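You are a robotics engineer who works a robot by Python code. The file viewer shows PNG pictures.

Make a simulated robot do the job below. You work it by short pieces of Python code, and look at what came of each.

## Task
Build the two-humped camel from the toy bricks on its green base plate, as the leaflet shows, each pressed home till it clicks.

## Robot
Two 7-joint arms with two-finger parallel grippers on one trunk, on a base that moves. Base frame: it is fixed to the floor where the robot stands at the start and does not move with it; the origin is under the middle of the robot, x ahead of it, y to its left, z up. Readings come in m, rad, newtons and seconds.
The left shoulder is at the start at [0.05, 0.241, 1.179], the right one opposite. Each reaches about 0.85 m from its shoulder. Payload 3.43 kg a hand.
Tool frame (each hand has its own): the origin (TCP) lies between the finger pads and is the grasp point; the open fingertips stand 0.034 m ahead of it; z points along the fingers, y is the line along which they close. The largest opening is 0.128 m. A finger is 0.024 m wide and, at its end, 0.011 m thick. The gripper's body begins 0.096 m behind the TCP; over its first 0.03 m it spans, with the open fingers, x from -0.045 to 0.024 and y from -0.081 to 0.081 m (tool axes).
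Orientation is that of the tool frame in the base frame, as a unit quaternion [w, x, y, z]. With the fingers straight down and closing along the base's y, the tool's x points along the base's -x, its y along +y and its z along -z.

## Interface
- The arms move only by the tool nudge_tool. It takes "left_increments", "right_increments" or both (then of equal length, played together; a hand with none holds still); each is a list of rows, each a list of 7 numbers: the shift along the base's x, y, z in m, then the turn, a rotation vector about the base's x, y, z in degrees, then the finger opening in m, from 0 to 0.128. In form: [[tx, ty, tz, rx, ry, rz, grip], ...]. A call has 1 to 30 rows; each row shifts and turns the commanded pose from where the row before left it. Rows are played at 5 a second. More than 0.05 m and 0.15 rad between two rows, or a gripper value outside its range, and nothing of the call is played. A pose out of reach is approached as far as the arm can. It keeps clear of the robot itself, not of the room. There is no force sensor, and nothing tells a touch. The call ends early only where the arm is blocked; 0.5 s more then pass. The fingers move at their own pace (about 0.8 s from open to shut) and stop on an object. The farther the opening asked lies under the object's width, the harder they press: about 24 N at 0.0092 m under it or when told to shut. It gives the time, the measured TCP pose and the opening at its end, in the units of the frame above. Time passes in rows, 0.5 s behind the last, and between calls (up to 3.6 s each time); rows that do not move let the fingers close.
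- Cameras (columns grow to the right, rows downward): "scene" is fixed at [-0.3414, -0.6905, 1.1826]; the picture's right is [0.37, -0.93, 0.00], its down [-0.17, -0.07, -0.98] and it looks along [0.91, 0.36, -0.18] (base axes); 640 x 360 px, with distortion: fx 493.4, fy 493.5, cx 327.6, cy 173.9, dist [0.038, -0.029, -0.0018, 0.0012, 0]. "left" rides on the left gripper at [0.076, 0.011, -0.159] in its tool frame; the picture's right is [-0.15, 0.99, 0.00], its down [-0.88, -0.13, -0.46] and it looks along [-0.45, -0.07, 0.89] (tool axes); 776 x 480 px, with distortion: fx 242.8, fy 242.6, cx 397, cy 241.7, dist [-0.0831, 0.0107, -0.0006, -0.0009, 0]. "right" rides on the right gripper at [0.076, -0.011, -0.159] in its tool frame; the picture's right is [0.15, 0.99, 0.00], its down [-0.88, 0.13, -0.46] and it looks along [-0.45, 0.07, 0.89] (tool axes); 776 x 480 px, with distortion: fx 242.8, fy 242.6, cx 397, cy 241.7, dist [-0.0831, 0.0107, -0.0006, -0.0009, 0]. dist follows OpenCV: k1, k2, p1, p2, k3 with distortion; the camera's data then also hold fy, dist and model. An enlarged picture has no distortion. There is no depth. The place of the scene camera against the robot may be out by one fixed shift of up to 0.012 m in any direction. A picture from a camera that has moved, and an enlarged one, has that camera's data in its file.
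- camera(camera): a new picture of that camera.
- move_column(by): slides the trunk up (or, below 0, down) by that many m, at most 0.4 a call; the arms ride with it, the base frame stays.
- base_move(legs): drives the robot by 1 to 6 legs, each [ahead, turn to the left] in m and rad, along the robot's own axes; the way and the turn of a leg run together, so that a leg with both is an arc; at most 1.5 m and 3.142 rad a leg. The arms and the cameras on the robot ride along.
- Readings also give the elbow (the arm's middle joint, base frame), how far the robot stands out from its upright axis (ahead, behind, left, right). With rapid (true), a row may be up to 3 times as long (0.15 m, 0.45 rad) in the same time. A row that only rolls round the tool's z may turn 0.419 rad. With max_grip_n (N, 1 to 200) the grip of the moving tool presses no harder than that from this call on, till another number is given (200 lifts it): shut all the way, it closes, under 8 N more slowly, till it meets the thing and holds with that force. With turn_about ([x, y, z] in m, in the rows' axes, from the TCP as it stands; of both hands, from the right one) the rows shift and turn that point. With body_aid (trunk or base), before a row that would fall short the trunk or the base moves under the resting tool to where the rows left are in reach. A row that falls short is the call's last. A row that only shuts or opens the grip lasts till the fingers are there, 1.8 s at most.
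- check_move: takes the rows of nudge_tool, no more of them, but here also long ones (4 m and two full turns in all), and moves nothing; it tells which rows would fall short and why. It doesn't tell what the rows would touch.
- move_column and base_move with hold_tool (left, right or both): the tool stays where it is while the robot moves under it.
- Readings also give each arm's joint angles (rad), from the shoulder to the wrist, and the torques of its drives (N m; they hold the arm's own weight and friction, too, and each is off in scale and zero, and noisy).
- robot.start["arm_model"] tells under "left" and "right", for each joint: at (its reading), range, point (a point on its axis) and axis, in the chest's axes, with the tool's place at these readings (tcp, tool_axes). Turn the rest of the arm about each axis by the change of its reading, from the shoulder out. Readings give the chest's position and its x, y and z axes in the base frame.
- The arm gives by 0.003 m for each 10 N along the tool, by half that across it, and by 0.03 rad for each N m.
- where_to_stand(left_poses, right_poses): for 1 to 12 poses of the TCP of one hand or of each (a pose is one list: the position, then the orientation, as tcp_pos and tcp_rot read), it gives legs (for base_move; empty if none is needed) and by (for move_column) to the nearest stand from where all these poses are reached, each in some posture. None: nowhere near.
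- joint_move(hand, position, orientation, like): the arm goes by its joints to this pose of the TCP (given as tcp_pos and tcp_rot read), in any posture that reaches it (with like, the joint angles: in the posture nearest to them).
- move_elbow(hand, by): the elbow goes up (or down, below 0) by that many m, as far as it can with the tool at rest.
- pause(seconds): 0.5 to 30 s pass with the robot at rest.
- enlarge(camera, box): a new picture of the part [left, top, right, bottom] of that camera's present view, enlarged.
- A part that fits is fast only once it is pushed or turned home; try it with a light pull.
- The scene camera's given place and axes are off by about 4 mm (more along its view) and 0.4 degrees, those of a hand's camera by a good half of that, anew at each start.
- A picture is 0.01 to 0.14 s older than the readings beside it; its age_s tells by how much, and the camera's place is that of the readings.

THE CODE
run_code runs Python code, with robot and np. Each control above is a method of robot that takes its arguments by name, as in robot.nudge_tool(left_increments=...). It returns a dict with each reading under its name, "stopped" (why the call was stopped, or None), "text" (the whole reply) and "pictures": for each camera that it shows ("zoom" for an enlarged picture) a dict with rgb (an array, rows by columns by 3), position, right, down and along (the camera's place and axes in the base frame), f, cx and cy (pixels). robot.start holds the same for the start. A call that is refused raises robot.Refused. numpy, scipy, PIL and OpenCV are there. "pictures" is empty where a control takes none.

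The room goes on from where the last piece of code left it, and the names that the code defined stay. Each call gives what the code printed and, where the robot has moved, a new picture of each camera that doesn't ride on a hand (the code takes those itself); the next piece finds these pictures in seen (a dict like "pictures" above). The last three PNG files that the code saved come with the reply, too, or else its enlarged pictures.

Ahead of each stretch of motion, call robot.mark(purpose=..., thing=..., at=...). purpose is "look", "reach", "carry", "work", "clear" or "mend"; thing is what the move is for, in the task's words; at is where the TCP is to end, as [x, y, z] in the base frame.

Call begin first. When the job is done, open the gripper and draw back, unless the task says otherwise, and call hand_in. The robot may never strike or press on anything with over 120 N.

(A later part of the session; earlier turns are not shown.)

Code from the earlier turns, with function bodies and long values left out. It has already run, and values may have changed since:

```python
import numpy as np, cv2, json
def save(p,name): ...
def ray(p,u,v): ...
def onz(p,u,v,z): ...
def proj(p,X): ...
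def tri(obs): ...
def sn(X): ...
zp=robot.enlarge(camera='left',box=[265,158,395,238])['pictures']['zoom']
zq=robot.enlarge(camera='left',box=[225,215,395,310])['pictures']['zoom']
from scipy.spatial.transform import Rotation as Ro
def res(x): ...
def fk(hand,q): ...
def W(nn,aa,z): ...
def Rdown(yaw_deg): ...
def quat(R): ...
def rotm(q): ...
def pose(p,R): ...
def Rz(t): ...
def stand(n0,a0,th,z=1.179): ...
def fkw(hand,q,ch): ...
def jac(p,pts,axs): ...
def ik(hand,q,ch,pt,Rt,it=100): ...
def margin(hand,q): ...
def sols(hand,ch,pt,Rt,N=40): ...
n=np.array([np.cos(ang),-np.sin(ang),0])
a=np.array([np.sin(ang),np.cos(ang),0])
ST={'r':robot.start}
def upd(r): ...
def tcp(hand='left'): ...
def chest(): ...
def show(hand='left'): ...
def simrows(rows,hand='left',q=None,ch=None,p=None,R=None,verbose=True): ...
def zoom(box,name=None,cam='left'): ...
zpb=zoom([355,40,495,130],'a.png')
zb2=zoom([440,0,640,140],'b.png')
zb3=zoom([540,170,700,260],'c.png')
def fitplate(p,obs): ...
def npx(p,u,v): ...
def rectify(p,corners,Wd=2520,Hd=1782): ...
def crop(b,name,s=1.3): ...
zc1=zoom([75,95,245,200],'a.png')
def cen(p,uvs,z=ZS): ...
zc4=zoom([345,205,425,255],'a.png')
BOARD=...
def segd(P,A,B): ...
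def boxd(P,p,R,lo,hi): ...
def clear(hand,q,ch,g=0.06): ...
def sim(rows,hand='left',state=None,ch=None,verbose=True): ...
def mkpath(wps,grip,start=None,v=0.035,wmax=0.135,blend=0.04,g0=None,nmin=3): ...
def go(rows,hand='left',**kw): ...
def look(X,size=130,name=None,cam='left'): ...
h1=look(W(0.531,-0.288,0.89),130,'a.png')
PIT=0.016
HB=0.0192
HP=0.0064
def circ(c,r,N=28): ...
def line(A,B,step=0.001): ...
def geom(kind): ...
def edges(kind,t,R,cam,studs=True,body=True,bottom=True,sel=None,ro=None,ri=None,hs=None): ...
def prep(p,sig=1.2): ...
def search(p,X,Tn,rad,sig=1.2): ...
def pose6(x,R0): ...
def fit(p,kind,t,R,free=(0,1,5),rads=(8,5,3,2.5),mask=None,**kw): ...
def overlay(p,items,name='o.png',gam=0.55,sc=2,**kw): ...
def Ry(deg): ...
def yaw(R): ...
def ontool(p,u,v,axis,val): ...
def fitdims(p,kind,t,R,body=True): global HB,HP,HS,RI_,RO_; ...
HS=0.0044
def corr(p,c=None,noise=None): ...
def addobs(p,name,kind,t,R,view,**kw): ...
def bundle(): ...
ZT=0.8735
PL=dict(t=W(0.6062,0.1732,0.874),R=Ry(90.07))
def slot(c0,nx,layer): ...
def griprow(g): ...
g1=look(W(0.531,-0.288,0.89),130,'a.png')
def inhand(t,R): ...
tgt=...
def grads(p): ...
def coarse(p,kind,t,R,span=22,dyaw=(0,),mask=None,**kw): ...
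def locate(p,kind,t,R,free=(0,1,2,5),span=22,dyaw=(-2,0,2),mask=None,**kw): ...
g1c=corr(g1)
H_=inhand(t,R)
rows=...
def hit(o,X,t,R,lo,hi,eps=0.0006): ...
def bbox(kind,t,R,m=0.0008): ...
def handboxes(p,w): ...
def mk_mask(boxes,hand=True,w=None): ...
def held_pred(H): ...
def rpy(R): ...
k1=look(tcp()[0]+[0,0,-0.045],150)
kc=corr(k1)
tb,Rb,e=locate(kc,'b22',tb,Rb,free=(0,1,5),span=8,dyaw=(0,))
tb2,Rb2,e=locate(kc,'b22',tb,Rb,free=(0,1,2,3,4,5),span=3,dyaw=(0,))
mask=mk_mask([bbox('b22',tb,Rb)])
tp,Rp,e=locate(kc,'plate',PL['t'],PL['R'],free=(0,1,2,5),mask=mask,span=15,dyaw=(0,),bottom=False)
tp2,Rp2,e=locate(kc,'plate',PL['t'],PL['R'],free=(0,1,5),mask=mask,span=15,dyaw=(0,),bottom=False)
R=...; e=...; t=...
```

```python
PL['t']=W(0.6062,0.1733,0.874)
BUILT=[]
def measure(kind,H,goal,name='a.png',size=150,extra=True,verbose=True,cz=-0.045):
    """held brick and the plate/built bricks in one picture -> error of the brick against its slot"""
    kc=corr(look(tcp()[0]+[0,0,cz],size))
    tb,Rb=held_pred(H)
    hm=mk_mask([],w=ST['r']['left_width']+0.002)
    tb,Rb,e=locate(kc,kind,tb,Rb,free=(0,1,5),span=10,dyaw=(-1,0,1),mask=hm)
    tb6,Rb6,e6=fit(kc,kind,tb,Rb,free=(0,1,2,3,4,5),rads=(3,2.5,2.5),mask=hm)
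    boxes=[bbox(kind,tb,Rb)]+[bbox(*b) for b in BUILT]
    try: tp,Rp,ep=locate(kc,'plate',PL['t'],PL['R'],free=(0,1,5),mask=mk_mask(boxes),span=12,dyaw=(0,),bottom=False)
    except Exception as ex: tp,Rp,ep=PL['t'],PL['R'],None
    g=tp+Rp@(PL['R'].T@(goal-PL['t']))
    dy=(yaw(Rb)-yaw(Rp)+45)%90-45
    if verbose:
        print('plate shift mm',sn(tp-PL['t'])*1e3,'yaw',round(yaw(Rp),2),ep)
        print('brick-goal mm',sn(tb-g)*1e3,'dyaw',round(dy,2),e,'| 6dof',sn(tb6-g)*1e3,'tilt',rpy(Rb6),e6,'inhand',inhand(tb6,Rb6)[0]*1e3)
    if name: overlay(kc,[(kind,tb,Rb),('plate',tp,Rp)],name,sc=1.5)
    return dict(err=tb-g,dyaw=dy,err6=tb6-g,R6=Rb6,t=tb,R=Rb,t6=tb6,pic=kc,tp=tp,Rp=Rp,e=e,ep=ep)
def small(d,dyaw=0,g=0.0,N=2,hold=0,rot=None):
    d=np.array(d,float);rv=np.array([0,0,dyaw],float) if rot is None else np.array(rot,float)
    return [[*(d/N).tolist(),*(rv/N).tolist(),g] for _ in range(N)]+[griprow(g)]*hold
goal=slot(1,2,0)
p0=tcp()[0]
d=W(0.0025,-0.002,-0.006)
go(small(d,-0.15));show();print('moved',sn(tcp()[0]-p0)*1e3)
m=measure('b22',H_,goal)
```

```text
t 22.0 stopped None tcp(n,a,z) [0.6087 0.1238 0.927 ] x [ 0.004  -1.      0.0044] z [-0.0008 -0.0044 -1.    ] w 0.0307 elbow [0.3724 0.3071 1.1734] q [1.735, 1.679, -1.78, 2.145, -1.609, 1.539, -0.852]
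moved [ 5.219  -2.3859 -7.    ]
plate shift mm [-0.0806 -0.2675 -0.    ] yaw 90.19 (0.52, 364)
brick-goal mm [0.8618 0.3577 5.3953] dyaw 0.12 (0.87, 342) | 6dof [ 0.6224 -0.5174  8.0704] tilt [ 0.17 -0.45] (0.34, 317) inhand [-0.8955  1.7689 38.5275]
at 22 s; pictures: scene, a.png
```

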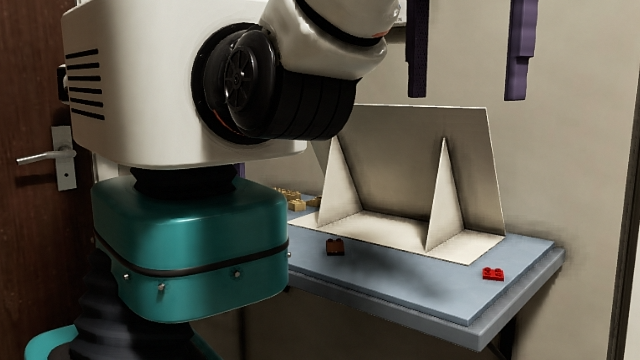

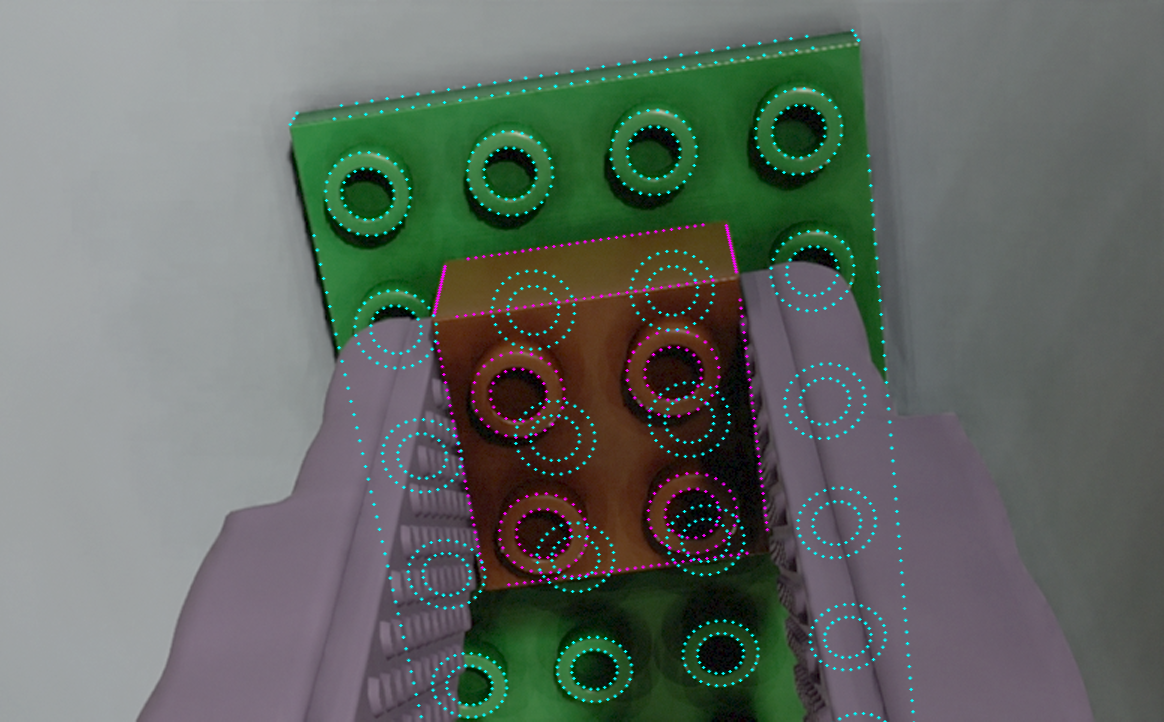

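```python
def camR(p): return np.stack([p['right'],p['down'],p['along']],1)
for nm,p_ in dict(zp=zp,zpb=zpb,zc1=zc1,h1=h1,g1=g1,k1=k1,last=ST['full']).items():
    pp,RR=p_['tcp'];print(nm,RR.T@(p_['position']-pp)*1e3,np.degrees(Ro.from_matrix(RR.T@camR(p_)).as_rotvec()),sn(p_['position']),p_['age_s'])
for i in range(2):
    r=robot.camera(camera='left');print(r.keys());f=r['pictures']['left'];print(sn(f['position']),f['along'],f['age_s'])
m=measure('b22',H_,goal)
print(ST['r']['text'])
```

```text
zp [  76.2738   13.1526 -158.9   ] [-19.9457 -23.2446  96.4012] [0.4623 0.2742 1.284 ] 0.104
zpb [  77.5567   11.4796 -159.5855] [-20.0217 -23.4274  96.4508] [0.5419 0.1966 1.369 ] 0.115
zc1 [  76.3521   12.1998 -159.3099] [-20.0298 -23.2352  96.3659] [ 0.7643 -0.3307  1.3684] 0.118
h1 [  76.9474   11.5531 -156.6628] [-20.0948 -23.3102  96.2208] [ 0.5319 -0.3669  1.1126] 0.111
g1 [  75.9185   11.1052 -158.0719] [-20.0583 -23.1846  96.4485] [ 0.5333 -0.3632  1.0729] 0.115
k1 [  76.1393   11.705  -157.0641] [-20.0078 -23.3998  96.2968] [0.5921 0.0503 1.0912] 0.106
last [  76.7701   13.2542 -160.0531] [-20.1478 -23.3623  96.3501] [0.5959 0.0477 1.0874] 0.124
dict_keys(['stopped', 'text', 'taken', 'pictures'])
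[0.5959 0.0477 1.0874] [ 0.1925  0.4111 -0.891 ] 0.124
dict_keys(['stopped', 'text', 'taken', 'pictures'])
[0.5959 0.0477 1.0874] [ 0.1925  0.4111 -0.891 ] 0.124
plate shift mm [-0.0781 -0.2675 -0.    ] yaw 90.19 (0.52, 365)
brick-goal mm [0.8703 0.3648 5.3953] dyaw 0.09 (0.87, 342) | 6dof [ 0.6223 -0.5313  8.1087] tilt [ 0.18 -0.45] (0.34, 320) inhand [-0.8815  1.7672 38.4892]
time_s: 22.0
left_tcp_pos: [0.6184, -0.0585, 0.927]
left_tcp_rot: [-0.002, -0.597, 0.802, -0.001]
left_width: 0.0307
left_joint angles: [1.735, 1.679, -1.78, 2.145, -1.609, 1.539, -0.852]
left_joint torques: [4.46, -0.75, 5.29, -0.36, -0.04, -0.08, 0.02]
left_elbow: [0.4456, 0.1856, 1.1734]
right_tcp_pos: [0.2568, -0.6162, 1.1959]
right_tcp_rot: [0.001, 0.268, 0.963, 0.001]
right_width: 0.1281
right_joint angles: [-0.115, 2.351, 0.77, 2.054, -0.63, 1.607, -2.271]
right_joint torques: [5.14, 4.25, 3.55, -4.75, 0.04, 0.01, -0.03]
right_elbow: [-0.0329, -0.7004, 1.4057]
left joints allow a turn about the tool's z of: [2.094, -3.84]
trunk travel left (down, up): [-0.352, 0.049]
robot x, y, heading: [0.1273, -0.2648, -0.54]
stands out: [0.383, 0.28, 0.612, 0.524]
chest position: [0.1257, -0.2678, 1.1789]
chest axes: [[0.8563, -0.5165, -0.0001], [0.5165, 0.8563, 0.0], [0.0001, 0.0, 1.0]]
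at 22 s; pictures: a.png
```

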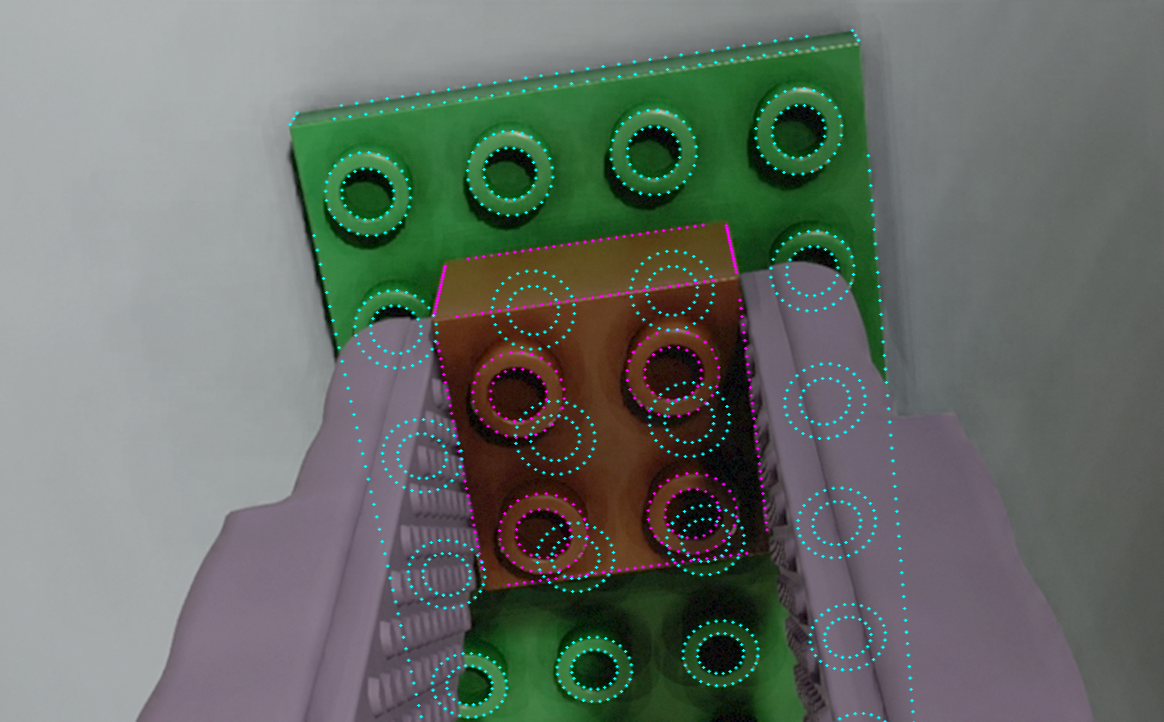

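```python
MT=np.array([0.0763,0.0114,-0.1587]);MR=Ro.from_rotvec(np.radians([-20.04,-23.32,96.36])).as_matrix()
def ortho(M): U,_,Vt=np.linalg.svd(M);return U@Vt
def tcp_from(p):
    RR=ortho(camR(p))@MR.T;return np.array(p['position'])-RR@MT,RR
def refresh():
    f=robot.camera(camera='left')['pictures']['left'];f['tcp']=tcp_from(f);ST['tcp']=f['tcp'];ST['full']=f;return f
def tcp(hand='left'):
    if hand=='left': return ST['tcp']
    r=ST['r'];return np.array(r[hand+'_tcp_pos'],float),rotm(r[hand+'_tcp_rot'])
def go(rows,hand='left',**kw):
    r=upd(robot.nudge_tool(**{hand+'_increments':rows},**kw))
    if r['stopped']: print('STOPPED',r['text'])
    refresh();return r
def look(X,size=130,name=None,cam='left'):
    f=refresh() if cam=='left' else robot.camera(camera=cam)['pictures'][cam]
    u,v=proj(f,X)[0];h=size*0.31
    H_,W_=f['rgb'].shape[:2]
    x0=min(max(0,u-size/2),W_-size);y0=min(max(0,v-h),H_-2*h)
    return zoom([x0,y0,x0+size,y0+2*h],name,cam)
for p_ in (zp,zpb,zq,zb2,zc1,zb3,zc4,h1,g1,k1): p_['tcp']=tcp_from(p_)
refresh()
for nm,p_ in dict(h1=h1,g1=g1,k1=k1,now=ST['full']).items(): print(nm,sn(p_['tcp'][0]),sn(p_['tcp'][1][:,2]),yaw(p_['tcp'][1]))
g1c=corr(g1);t,R,e=locate(g1c,'b22',W(0.5305,-0.2868,ZT),Ry(-80.4));pp,RR=g1['tcp'];H_=(RR.T@(t-pp),RR.T@R);print(sn(t),H_[0]*1e3)
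m=measure('b22',H_,goal,name=None)
for p_ in (corr(k1),m['pic']):
    pp,RR=p_['tcp'];tb=pp+RR@H_[0]
    tp,Rp,ep=locate(p_,'plate',PL['t'],PL['R'],free=(0,1,2,3,4,5),mask=mk_mask([bbox('b22',tb,RR@H_[1])]),span=8,dyaw=(0,),bottom=False);print(sn(tp),yaw(Rp),rpy(Rp),ep)
    tp,Rp,ep=locate(p_,'plate',PL['t'],PL['R'],free=(0,1,2,5),mask=mk_mask([bbox('b22',tb,RR@H_[1])]),span=8,dyaw=(0,),bottom=False);print(sn(tp),yaw(Rp),rpy(Rp),ep)
rz=look(goal+[0,0,0.01],100,'b.png','right')
```

```text
h1 [ 0.5305 -0.2891  0.9542] [ 0.0019  0.004  -1.    ] -80.1784016366009
g1 [ 0.531  -0.2866  0.914 ] [-0.0028 -0.0032 -1.    ] -80.12284142015645
k1 [0.6034 0.1264 0.9324] [ 0.0003 -0.0011 -1.    ] -89.89334432011877
now [0.6067 0.1236 0.9285] [-0.0014 -0.0027 -1.    ] -89.76534020080214
[ 0.5311 -0.2856  0.8735] [-1.1192 -0.4265 40.4571]
plate shift mm [-0.0196 -0.2491 -0.    ] yaw 90.17 (0.5, 355)
brick-goal mm [ 0.7432 -0.4461  7.6172] dyaw -0.0 (0.49, 330) | 6dof [ 0.6424 -0.5197  8.1136] tilt [ 0.07 -0.42] (0.32, 337) inhand [-1.0453 -0.2798 39.9611]
[0.6063 0.1736 0.8737] 90.08199713879861 [-0.22 -0.39] (0.35, 390)
[0.6062 0.1734 0.8738] 90.08025697798641 [0. 0.] (0.36, 384)
[0.6062 0.173  0.8747] 90.16718108504975 [-0.12 -0.32] (0.34, 340)
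[0.6061 0.1728 0.8748] 90.1674193084343 [0. 0.] (0.39, 341)
at 22 s; pictures: b.png
```

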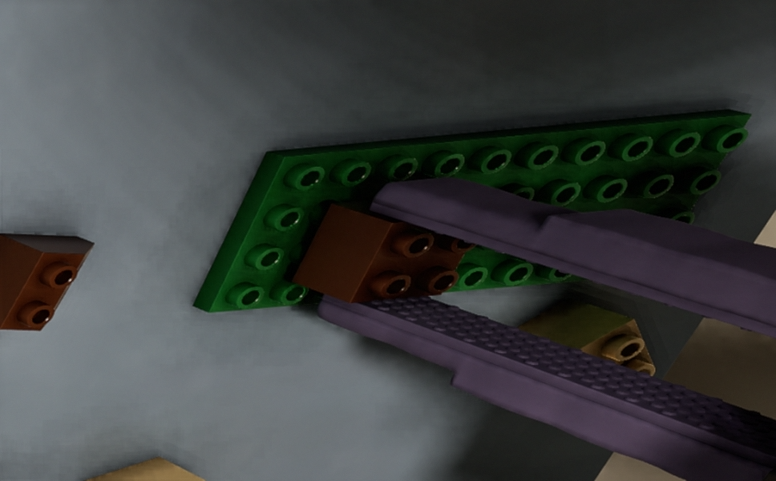

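```python
def measure(kind,H,goal,name='a.png',size=150,verbose=True,cz=-0.045):
    kc=corr(look(tcp()[0]+[0,0,cz],size))
    tb,Rb=held_pred(H)
    hm=mk_mask([],w=ST['r']['left_width']+0.002)
    tb,Rb,e=locate(kc,kind,tb,Rb,free=(0,1,5),span=14,dyaw=(-1,0,1),mask=hm)
    tb6,Rb6,e6=fit(kc,kind,tb,Rb,free=(0,1,2,3,4,5),rads=(4,3,2.5,2.5),mask=hm)
    boxes=[bbox(kind,tb,Rb)]+[bbox(*b) for b in BUILT]
    try: tp,Rp,ep=locate(kc,'plate',PL['t'],PL['R'],free=(0,1,2,5),mask=mk_mask(boxes),span=12,dyaw=(0,),bottom=False)
    except Exception as ex: tp,Rp,ep=PL['t'],PL['R'],None
    g=tp+Rp@(PL['R'].T@(goal-PL['t']))
    dy=(yaw(Rb)-yaw(Rp)+45)%90-45
    if verbose:
        print('tcp',sn(tcp()[0]),'plate shift mm',(sn(tp-PL['t'])*1e3).round(2),'yaw',round(yaw(Rp),2),ep)
        print('brick-goal mm',(sn(tb-g)*1e3).round(2),'dyaw',round(dy,2),e,'| 6dof',(sn(tb6-g)*1e3).round(2),'tilt',rpy(Rb6),e6,'inhand',(inhand(tb6,Rb6)[0]*1e3).round(2))
    if name: overlay(kc,[(kind,tb6,Rb6),('plate',tp,Rp)],name,sc=1.5)
    return dict(err=tb-g,dyaw=dy,err6=tb6-g,R6=Rb6,t=tb,R=Rb,t6=tb6,pic=kc,tp=tp,Rp=Rp,e=e,ep=ep)
robot.mark(purpose='work',thing='press the first brown brick home',at=(goal+[0,0,0.0405]).tolist())
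tq0=np.array(ST['r']['left_joint torques'])
go(small(W(-0.0005,0.0002,-0.002),N=1)+small([0,0,-0.0068],N=3,hold=1));show()
print(np.array(ST['r']['left_joint torques'])-tq0)
m=measure('b22',H_,goal)
rz=look(goal+[0,0,0.01],100,'b.png','right')
```

```text
t 23.1 stopped None tcp(n,a,z) [0.6068 0.1229 0.9255] x [ 0.0039 -1.      0.0005] z [-0.0039 -0.0005 -1.    ] w 0.0307 elbow [0.3723 0.3051 1.1752] q [1.723, 1.672, -1.784, 2.136, -1.613, 1.531, -0.853]
[-3.48 -0.54 -2.66 -0.5  -0.24 -0.39  0.01]
tcp [0.6068 0.1229 0.9255] plate shift mm [-0.4  -1.1   1.19] yaw 90.16 (0.4, 341)
brick-goal mm [ 1.03 -0.18  3.47] dyaw 0.08 (0.47, 345) | 6dof [ 0.96 -0.2   3.86] tilt [ 0.21 -0.55] (0.35, 350) inhand [-1.1  -0.28 40.06]
at 23 s; pictures: scene, a.png, b.png
```

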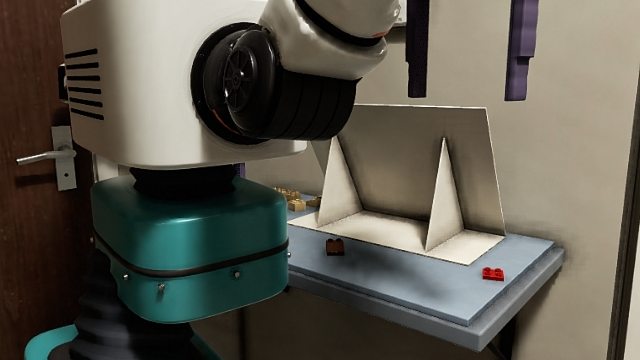

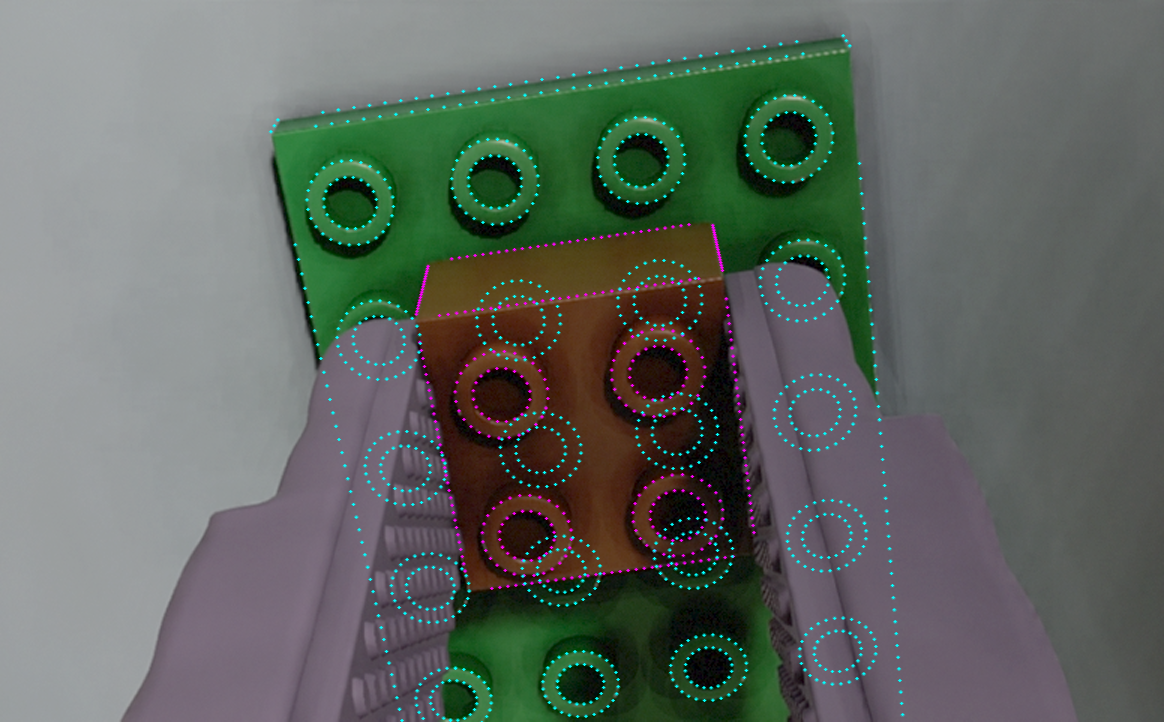

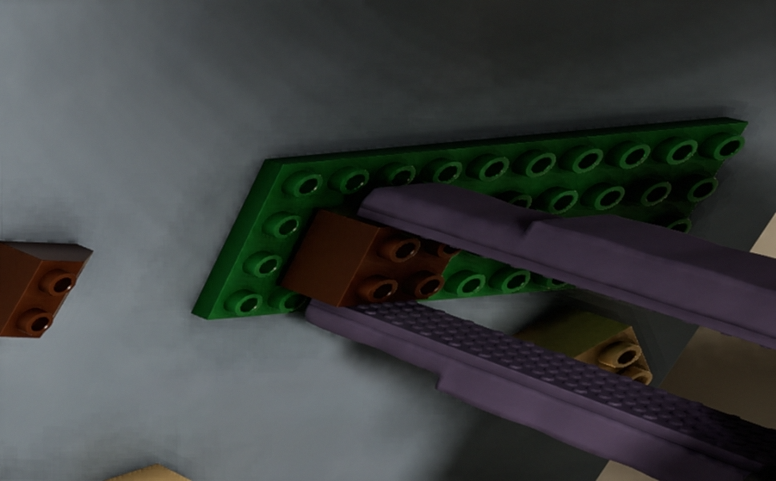

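```python
def force():
    r=ST['r'];q=np.array(r['left_joint angles']);p,R,pts,axs=fkw('left',q,chest());J=jac(p+R[:,2]*0.04,pts,axs)[:3]
    dt=np.array(r['left_joint torques'])-tq0
    return sn(-np.linalg.lstsq(J.T,dt,rcond=None)[0]).round(1)
print(force())
go(small(W(-0.0014,0.0002,0.0),N=1,hold=2));show();print(force())
m=measure('b22',H_,goal)
```

```text
[-2.3  0.9 13.8]
t 23.8 stopped None tcp(n,a,z) [0.6076 0.1232 0.924 ] x [ 0.0022 -1.      0.0022] z [ 0.0025 -0.0022 -1.    ] w 0.0307 elbow [0.3676 0.3063 1.1735] q [1.723, 1.677, -1.78, 2.145, -1.618, 1.527, -0.85]
[ 0.8  0.8 13.6]
tcp [0.6076 0.1232 0.924 ] plate shift mm [ 0.7  -0.87 -0.57] yaw 90.11 (0.38, 344)
brick-goal mm [ 1.06 -0.24  3.68] dyaw -0.02 (0.45, 336) | 6dof [ 0.96 -0.28  4.14] tilt [-0.18 -0.46] (0.33, 363) inhand [-1.08 -0.3  40.  ]
at 24 s; pictures: scene, a.png
```

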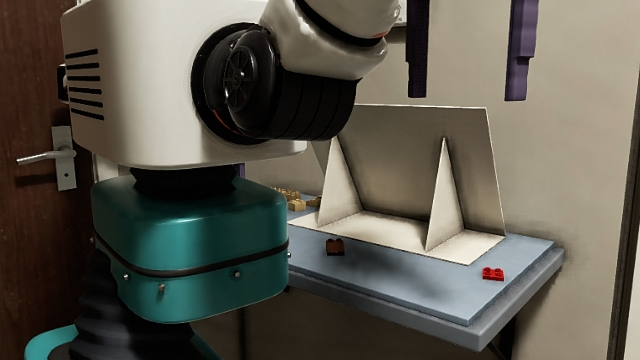

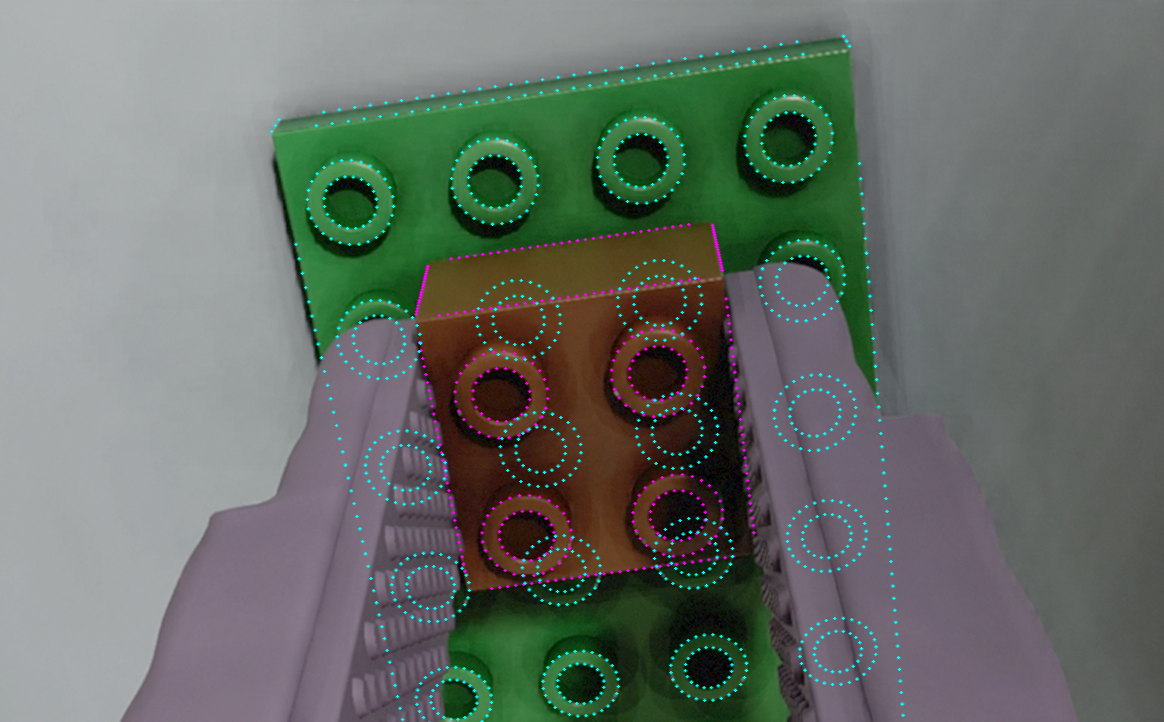

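```python
go(small([0,0,0.006],N=2,hold=1));show();print(force())
m=measure('b22',H_,goal,name=None)
```

```text
t 24.5 stopped None tcp(n,a,z) [0.6041 0.125  0.9251] x [ 0.0028 -1.      0.0041] z [-0.0013 -0.0041 -1.    ] w 0.0307 elbow [0.3666 0.3044 1.173 ] q [1.721, 1.688, -1.777, 2.154, -1.614, 1.532, -0.852]
[ 0.7 -0.2 -0.2]
tcp [0.6041 0.125  0.9251] plate shift mm [-1.86  0.32  0.67] yaw 89.98 (0.38, 329)
brick-goal mm [0.15 0.37 3.54] dyaw 0.14 (0.47, 333) | 6dof [0.02 0.33 3.97] tilt [ 0.15 -0.36] (0.33, 352) inhand [-1.08 -0.26 40.02]
at 25 s; pictures: scene, 112_zoom.png
```

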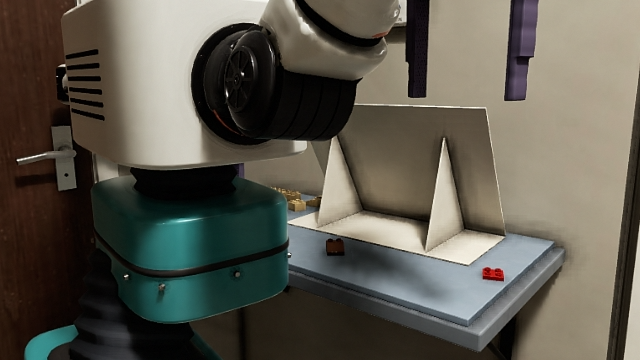

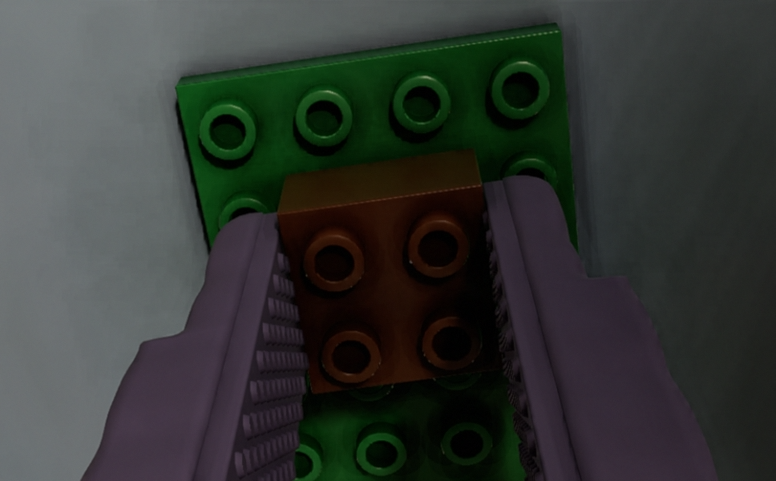

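```python
go(small(W(0,-0.0003,-0.003),N=1)+small([0,0,-0.0055],N=2,hold=1));show();print(force())
m=measure('b22',H_,goal)
rz=look(goal+[0,0,0.01],100,'b.png','right')
```

```text
t 25.4 stopped None tcp(n,a,z) [0.6049 0.1235 0.9204] x [ 0.0018 -1.      0.0014] z [ 0.0002 -0.0014 -1.    ] w 0.0307 elbow [0.3672 0.3062 1.173 ] q [1.71, 1.682, -1.782, 2.152, -1.625, 1.517, -0.848]
[-1.3  1.1  9.1]
tcp [0.6049 0.1235 0.9204] plate shift mm [-1.11 -1.02 -0.46] yaw 90.17 (0.39, 336)
brick-goal mm [ 0.09  0.33 -0.  ] dyaw -0.13 (0.55, 349) | 6dof [0.01 0.36 0.36] tilt [-0.05 -0.61] (0.33, 365) inhand [-1.17 -0.3  40.1 ]
at 25 s; pictures: scene, a.png, b.png
```

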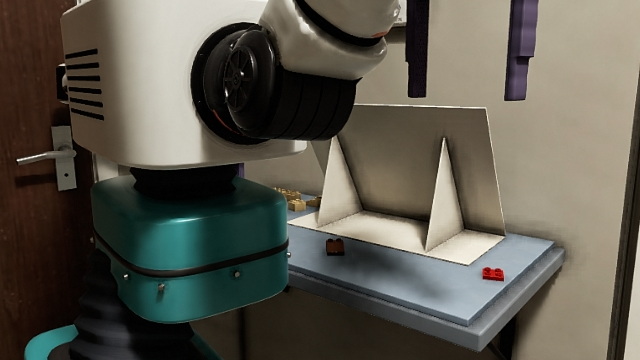

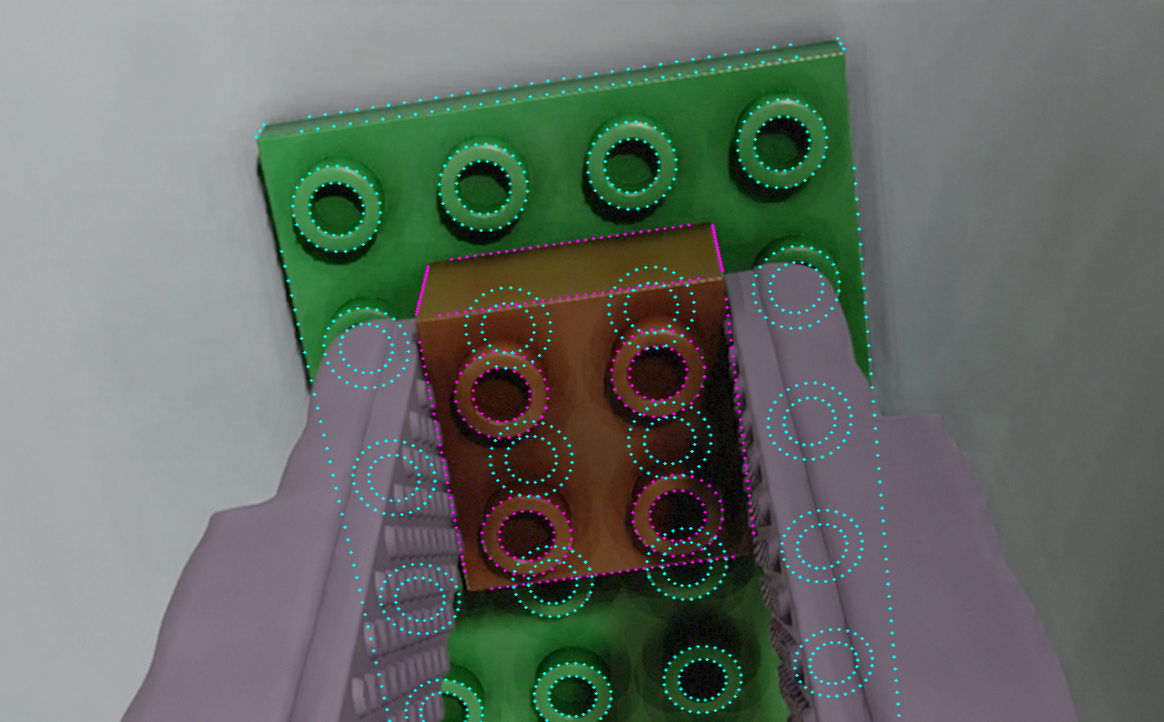

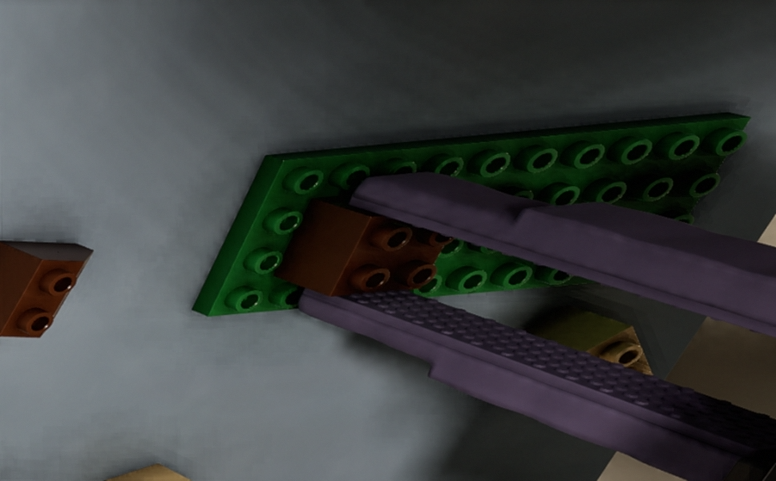

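```python
go(small([0,0,-0.007],N=2,hold=1));show();print(force())
m=measure('b22',H_,goal)
```

```text
t 26.1 stopped None tcp(n,a,z) [0.6038 0.1231 0.9212] x [ 0.0038 -1.      0.0001] z [ 0.0045 -0.0001 -1.    ] w 0.0307 elbow [0.3682 0.3054 1.1769] q [1.703, 1.682, -1.782, 2.15, -1.628, 1.51, -0.848]
[-1.2  3.2 22.9]
tcp [0.6038 0.1231 0.9212] plate shift mm [-2.2  -1.39  1.08] yaw 90.28 (0.41, 330)
brick-goal mm [ 0.17  0.37 -0.69] dyaw -0.24 (0.53, 343) | 6dof [ 0.02  0.39 -0.31] tilt [-0.15 -0.67] (0.31, 365) inhand [-1.18 -0.27 40.08]
at 26 s; pictures: scene, a.png
```

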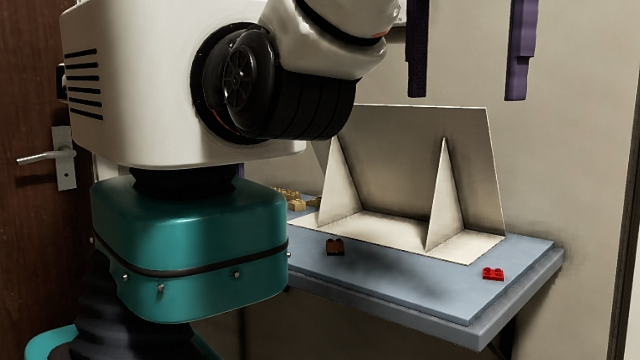

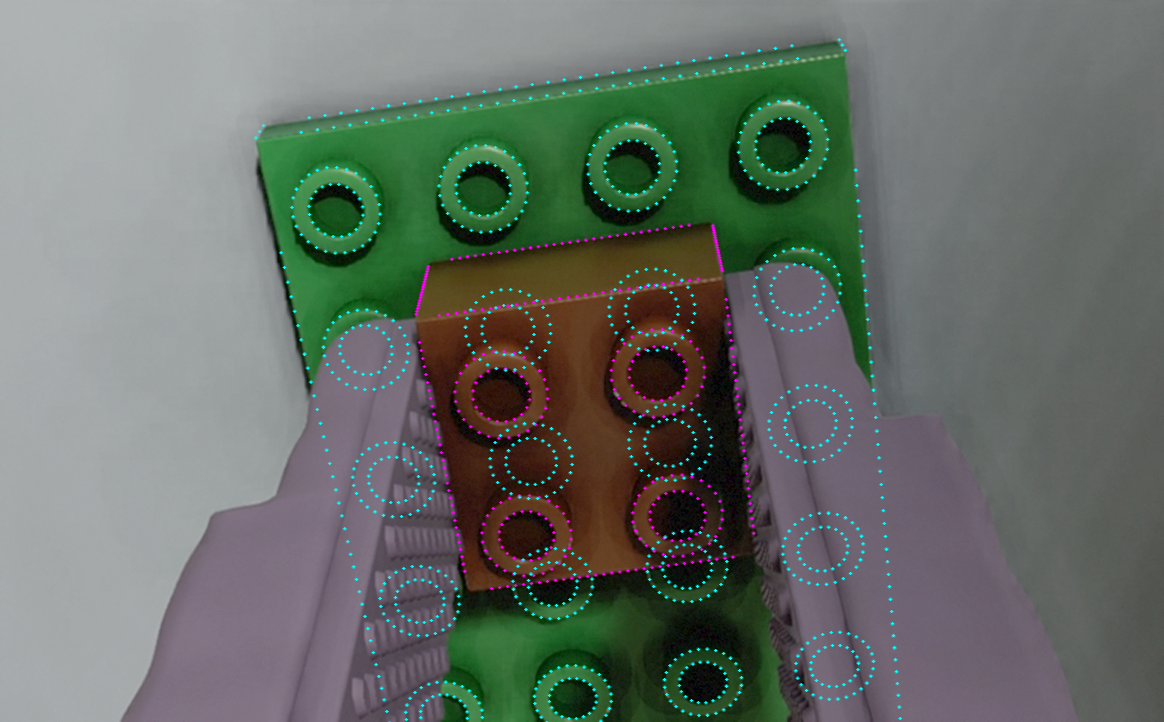

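```python
robot.mark(purpose='work',thing='light pull on the first brown brick',at=(goal+[0,0,0.042]).tolist())
go(small([0,0,0.0135],N=3,hold=1));show();print(force())
m=measure('b22',H_,goal)
rz2=look(goal+[0,0,0.01],130,'b.png','right')
```

```text
t 27.1 stopped None tcp(n,a,z) [0.6047 0.1223 0.924 ] x [ 0.0026 -1.      0.0048] z [-0.0014 -0.0048 -1.    ] w 0.0307 elbow [0.3667 0.3086 1.1702] q [1.707, 1.684, -1.766, 2.152, -1.614, 1.525, -0.85]
[ 0.3 -0.6 -1.2]
tcp [0.6047 0.1223 0.924 ] plate shift mm [-1.37 -2.3   3.57] yaw 90.16 (0.39, 327)
brick-goal mm [ 0.17  0.29 -0.41] dyaw -0.31 (0.55, 335) | 6dof [-0.03  0.25  0.08] tilt [ 0.35 -0.41] (0.33, 341) inhand [-1.15 -0.24 39.97]
at 27 s; pictures: scene, a.png, b.png
```

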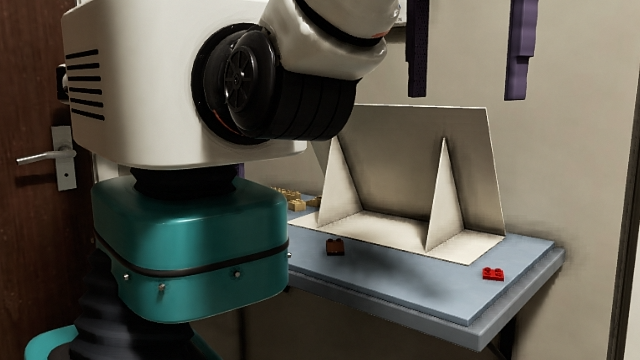

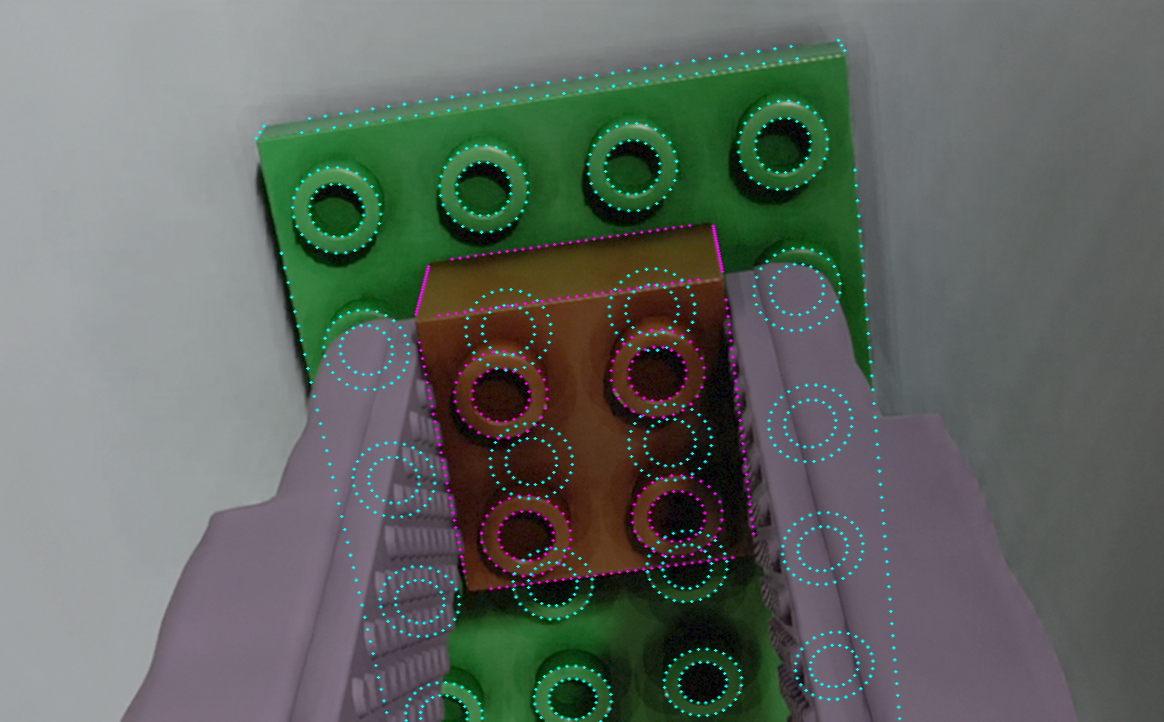

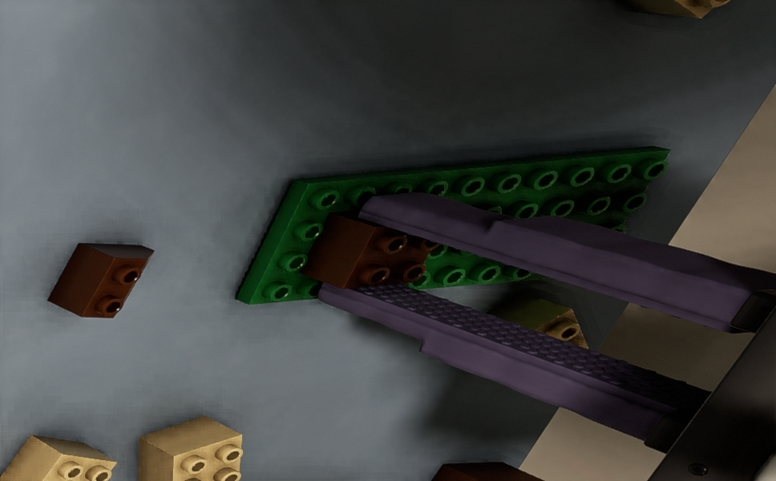

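```python
def meas_pose():
    r=ST['r'];p1_,R1_=np.array(r['left_tcp_pos']),rotm(r['left_tcp_rot']);p2_,R2_=tcp()
    return (p1_+p2_)/2,Ro.from_matrix([R1_,R2_]).mean().as_matrix()
CMD=list(meas_pose());CMD[0]=CMD[0]+[0,0,0.0005];print(sn(CMD[0]),sn(CMD[1][:,2]))
def go(rows,free=True,**kw):
    r=upd(robot.nudge_tool(left_increments=rows,**kw))
    for w_ in rows:
        CMD[0]=CMD[0]+np.array(w_[:3]);CMD[1]=Ro.from_rotvec(np.radians(w_[3:6])).as_matrix()@CMD[1]
    refresh();p,R=meas_pose()
    if r['stopped']: print('STOPPED',r['text']);CMD[0],CMD[1]=p,R
    elif free:
        d=p-CMD[0];dr=Ro.from_matrix(R@CMD[1].T).as_rotvec()
        print('  off cmd mm',(sn(d)*1e3).round(1),'deg',np.degrees(sn(dr)).round(2))
        CMD[0]=CMD[0]+0.3*d;CMD[1]=Ro.from_rotvec(0.3*dr).as_matrix()@CMD[1]
    return r
def endof(rows,start=None):
    p,R=start or CMD
    for w_ in rows: p=p+np.array(w_[:3]);R=Ro.from_rotvec(np.radians(w_[3:6])).as_matrix()@R
    return p,R
def clear(hand,q,ch,g=0.06):
    p,R,pts,axs=fkw(hand,q,ch);hw=0.067
    out=dict(upper=segd(BOARD,pts[1],pts[3])-0.065,fore=segd(BOARD,pts[3],pts[5])-0.055,wrist=segd(BOARD,pts[5],p-0.16*R[:,2])-0.05,
      body=boxd(BOARD,p,R,[-0.045,-hw,-0.16],[0.025,hw,-0.096]),cam=boxd(BOARD,p,R,[0,-0.02,-0.21],[0.11,0.04,-0.135]),fing=boxd(BOARD,p,R,[-0.014,-g/2-0.02,-0.096],[0.014,g/2+0.02,0.034]))
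    cs=np.array([[x,y,z] for x in(-0.045,0.024) for y in(-hw,hw) for z in(-0.16,-0.096)]+[[0.11,y,-0.16] for y in(-0.02,0.04)])@R.T+p
    out['wall']=0.870-max((cs@n).max(),pts[5]@n+0.055)
    out['side']=0.41-max((cs@a).max(),pts[5]@a+0.055,pts[3]@a+0.065)
    return out
OPEN=0.052
def approach(target,Rt,ztravel,opening=OPEN,via=()):
    """lift clear, travel, come down on the brick"""
    p,R=CMD;up=np.array([p[0],p[1],max(ztravel,p[2]+0.03)])
    hv=np.array([target[0],target[1],max(target[2]+0.04,min(ztravel,up[2])-0.005)])
    r1=mkpath([(up,R),*via,(hv,Rt),(target+[0,0,0.018],Rt)],opening,start=(p,R))
    r1+= [[0,0,-0.012,0,0,0,opening],[0,0,-0.006,0,0,0,opening]]
    return r1
def grasp_check(kind,t0,R0,name='a.png'):
    gc=corr(look(tcp()[0]+[0,0,-0.03],150));hm=mk_mask([],w=ST['r']['left_width']+0.002)
    t,R,e=locate(gc,kind,t0,R0,free=(0,1,2,5),span=24,dyaw=(-2,0,2),mask=hm)
    t,R,e=fit(gc,kind,t,R,free=(0,1,2,3,4,5),rads=(3,2.5,2.5),mask=hm)
    H=inhand(t,R);print('width',ST['r']['left_width'],'brick',sn(t),round(yaw(R),2),rpy(R),e,'in hand',(H[0]*1e3).round(2))
    if name: overlay(gc,[(kind,t,R)],name,sc=1)
    return H
robot.mark(purpose='clear',thing='first brown brick',at=(goal+[0,0,0.075]).tolist())
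go(small([0,0,-0.0038],N=1)+[griprow(0.0),griprow(OPEN)],free=False);print(force())
BUILT.append(('b22',slot(1,2,0),PL['R']))
B1=W(0.7705,0.2669,ZT)
rows=approach(B1+[0,0,0.042],Rdown(-93),0.965);sim(rows)
robot.mark(purpose='reach',thing='second brown 2x2 brick (foot)',at=(B1+[0,0,0.042]).tolist())
go(rows);show()
gc=corr(look(B1+[0,0,0.015],150));t,R,e=locate(gc,'b22',B1,Ry(87),mask=mk_mask([]));print(sn(t),yaw(R),e,inhand(t,R)[0]*1e3)
overlay(gc,[('b22',t,R)],'a.png',sc=1);save(ST['full'],'l.png')
```

```text
[0.6052 0.1231 0.9245] [-0.0005 -0.0038 -1.    ]
[ 0.  -0.2 -0.4]
sim 12 rows q [ 1.63  1.32 -1.76  1.14 -1.51  1.46 -1.56] elbow [0.47  0.265 1.181] margins [1.2  0.88 0.81 0.35 1.27 0.36 1.44] err 0.0 {'upper': 0.261, 'fore': 0.113, 'wrist': 0.114, 'body': 0.127, 'cam': 0.06, 'fing': 0.153, 'wall': 0.031, 'side': 0.038}
  off cmd mm [ 1.5  1.1 -1.4] deg [-0.09 -0.02  0.06]
t 31.0 stopped None tcp(n,a,z) [0.7714 0.2681 0.9138] x [-0.052  -0.9986  0.0018] z [-0.0008 -0.0018 -1.    ] w 0.0518 elbow [0.473  0.2609 1.1842] q [1.651, 1.307, -1.801, 1.119, -1.484, 1.443, -1.574]
[0.7709 0.2668 0.8728] 87.1422012258932 (0.54, 378) [ 1.2747  0.4102 40.9262]
at 31 s; pictures: scene, a.png, l.png
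```

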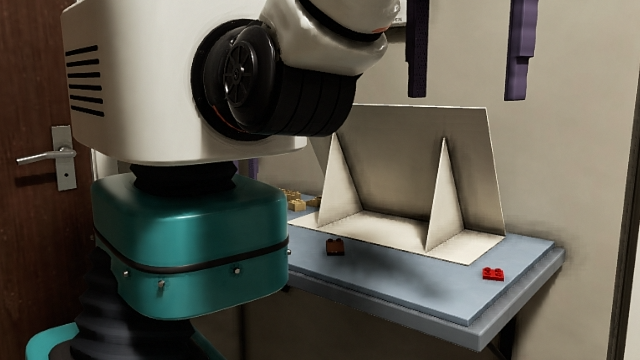

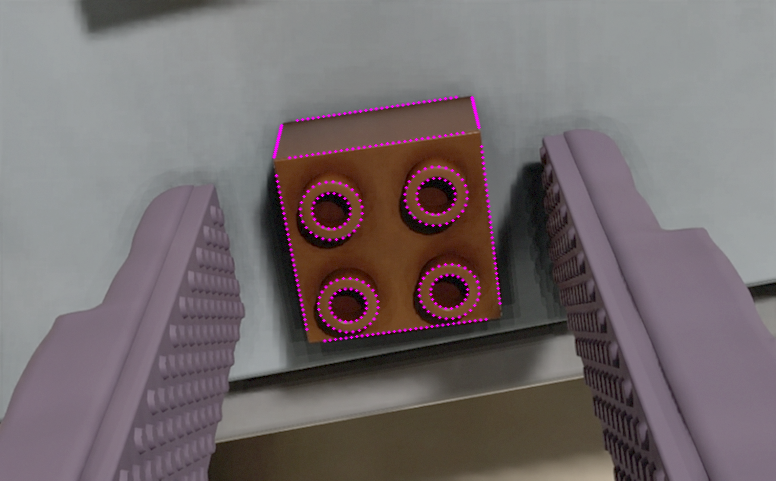

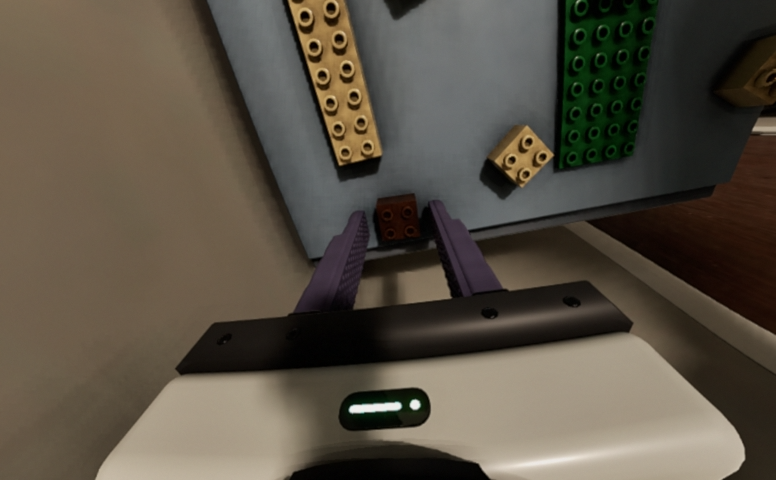

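```python
def replate(size=200,c=(7,0),held=None):
    pz=corr(look(PL['t']+PL['R']@np.array([(c[0]-4.5)*PIT,0,0.01]),size))
    boxes=[bbox(*b) for b in BUILT]+([bbox(*held)] if held else [])
    tp,Rp,ep=locate(pz,'plate',PL['t'],PL['R'],free=(0,1,2,5),mask=mk_mask(boxes),span=20,dyaw=(-1,0,1),bottom=False)
    print('plate',sn(tp),round(yaw(Rp),2),ep);return tp,Rp,pz
def setplate(tp,Rp):
    global BUILT
    tp=np.array([tp[0],tp[1],0.874]);BUILT=[(k_,tp+Rp@(PL['R'].T@(t-PL['t'])),Rp@PL['R'].T@R) for k_,t,R in BUILT];PL['t']=tp;PL['R']=Rp
def carry(H,goal,Rgoal,ztravel,hover=0.009,via=(),lift=None):
    """goal: pose of the brick's underside; ends with the brick 'hover' above its seat"""
    Rt=Rgoal@H[1].T;pt=goal-Rt@H[0];p,R=CMD
    up=np.array([p[0],p[1],lift or ztravel])
    r1=mkpath([(up,R),*via,(np.array([pt[0],pt[1],max(ztravel-0.004,pt[2]+hover+0.016)]),Rt),(pt+[0,0,hover+0.01],Rt)],0.0,start=(p,R))
    r1+=[[0,0,-0.007,0,0,0,0.0],[0,0,-0.003,0,0,0,0.0]]
    return r1,pt
def level(H):
    """keep the measured place in the hand, but take the brick as upright (it lay on the mat)"""
    RR=CMD[1];return H[0],RR.T@Ry(yaw(tcp()[1]@H[1]))
go([griprow(0.0)])
H_=grasp_check('b22',B1,Ry(87),'a.png')
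tp,Rp,pz=replate()
pz=corr(look(W(0.669,0.236,0.885),140));t,R,e=locate(pz,'b22',W(0.669,0.236,ZT),Ry(41),span=30,dyaw=(-4,-2,0,2,4));print('T2',sn(t),yaw(R),e)
pz=corr(look(W(0.79,0.16,0.89),260));t,R,e=locate(pz,'b28',W(0.7898,0.1513,ZT),Ry(91.4),span=15,dyaw=(0,));print('long',sn(t),yaw(R),e)
```

```text
off cmd mm [ 1.   0.8 -1.1] deg [-0.06 -0.03  0.05]
width 0.0308 brick [0.7719 0.2672 0.8729] 87.05 [-0.15 -0.3 ] (0.52, 344) in hand [ 0.77 -0.47 40.69]
plate [0.6051 0.1717 0.874 ] 90.25 (0.3, 1068)
T2 [0.6714 0.2356 0.8736] 40.84800662248246 (0.35, 429)
long [0.7905 0.1511 0.874 ] 91.39885271547475 (0.41, 923)
at 32 s; pictures: scene, a.png
```

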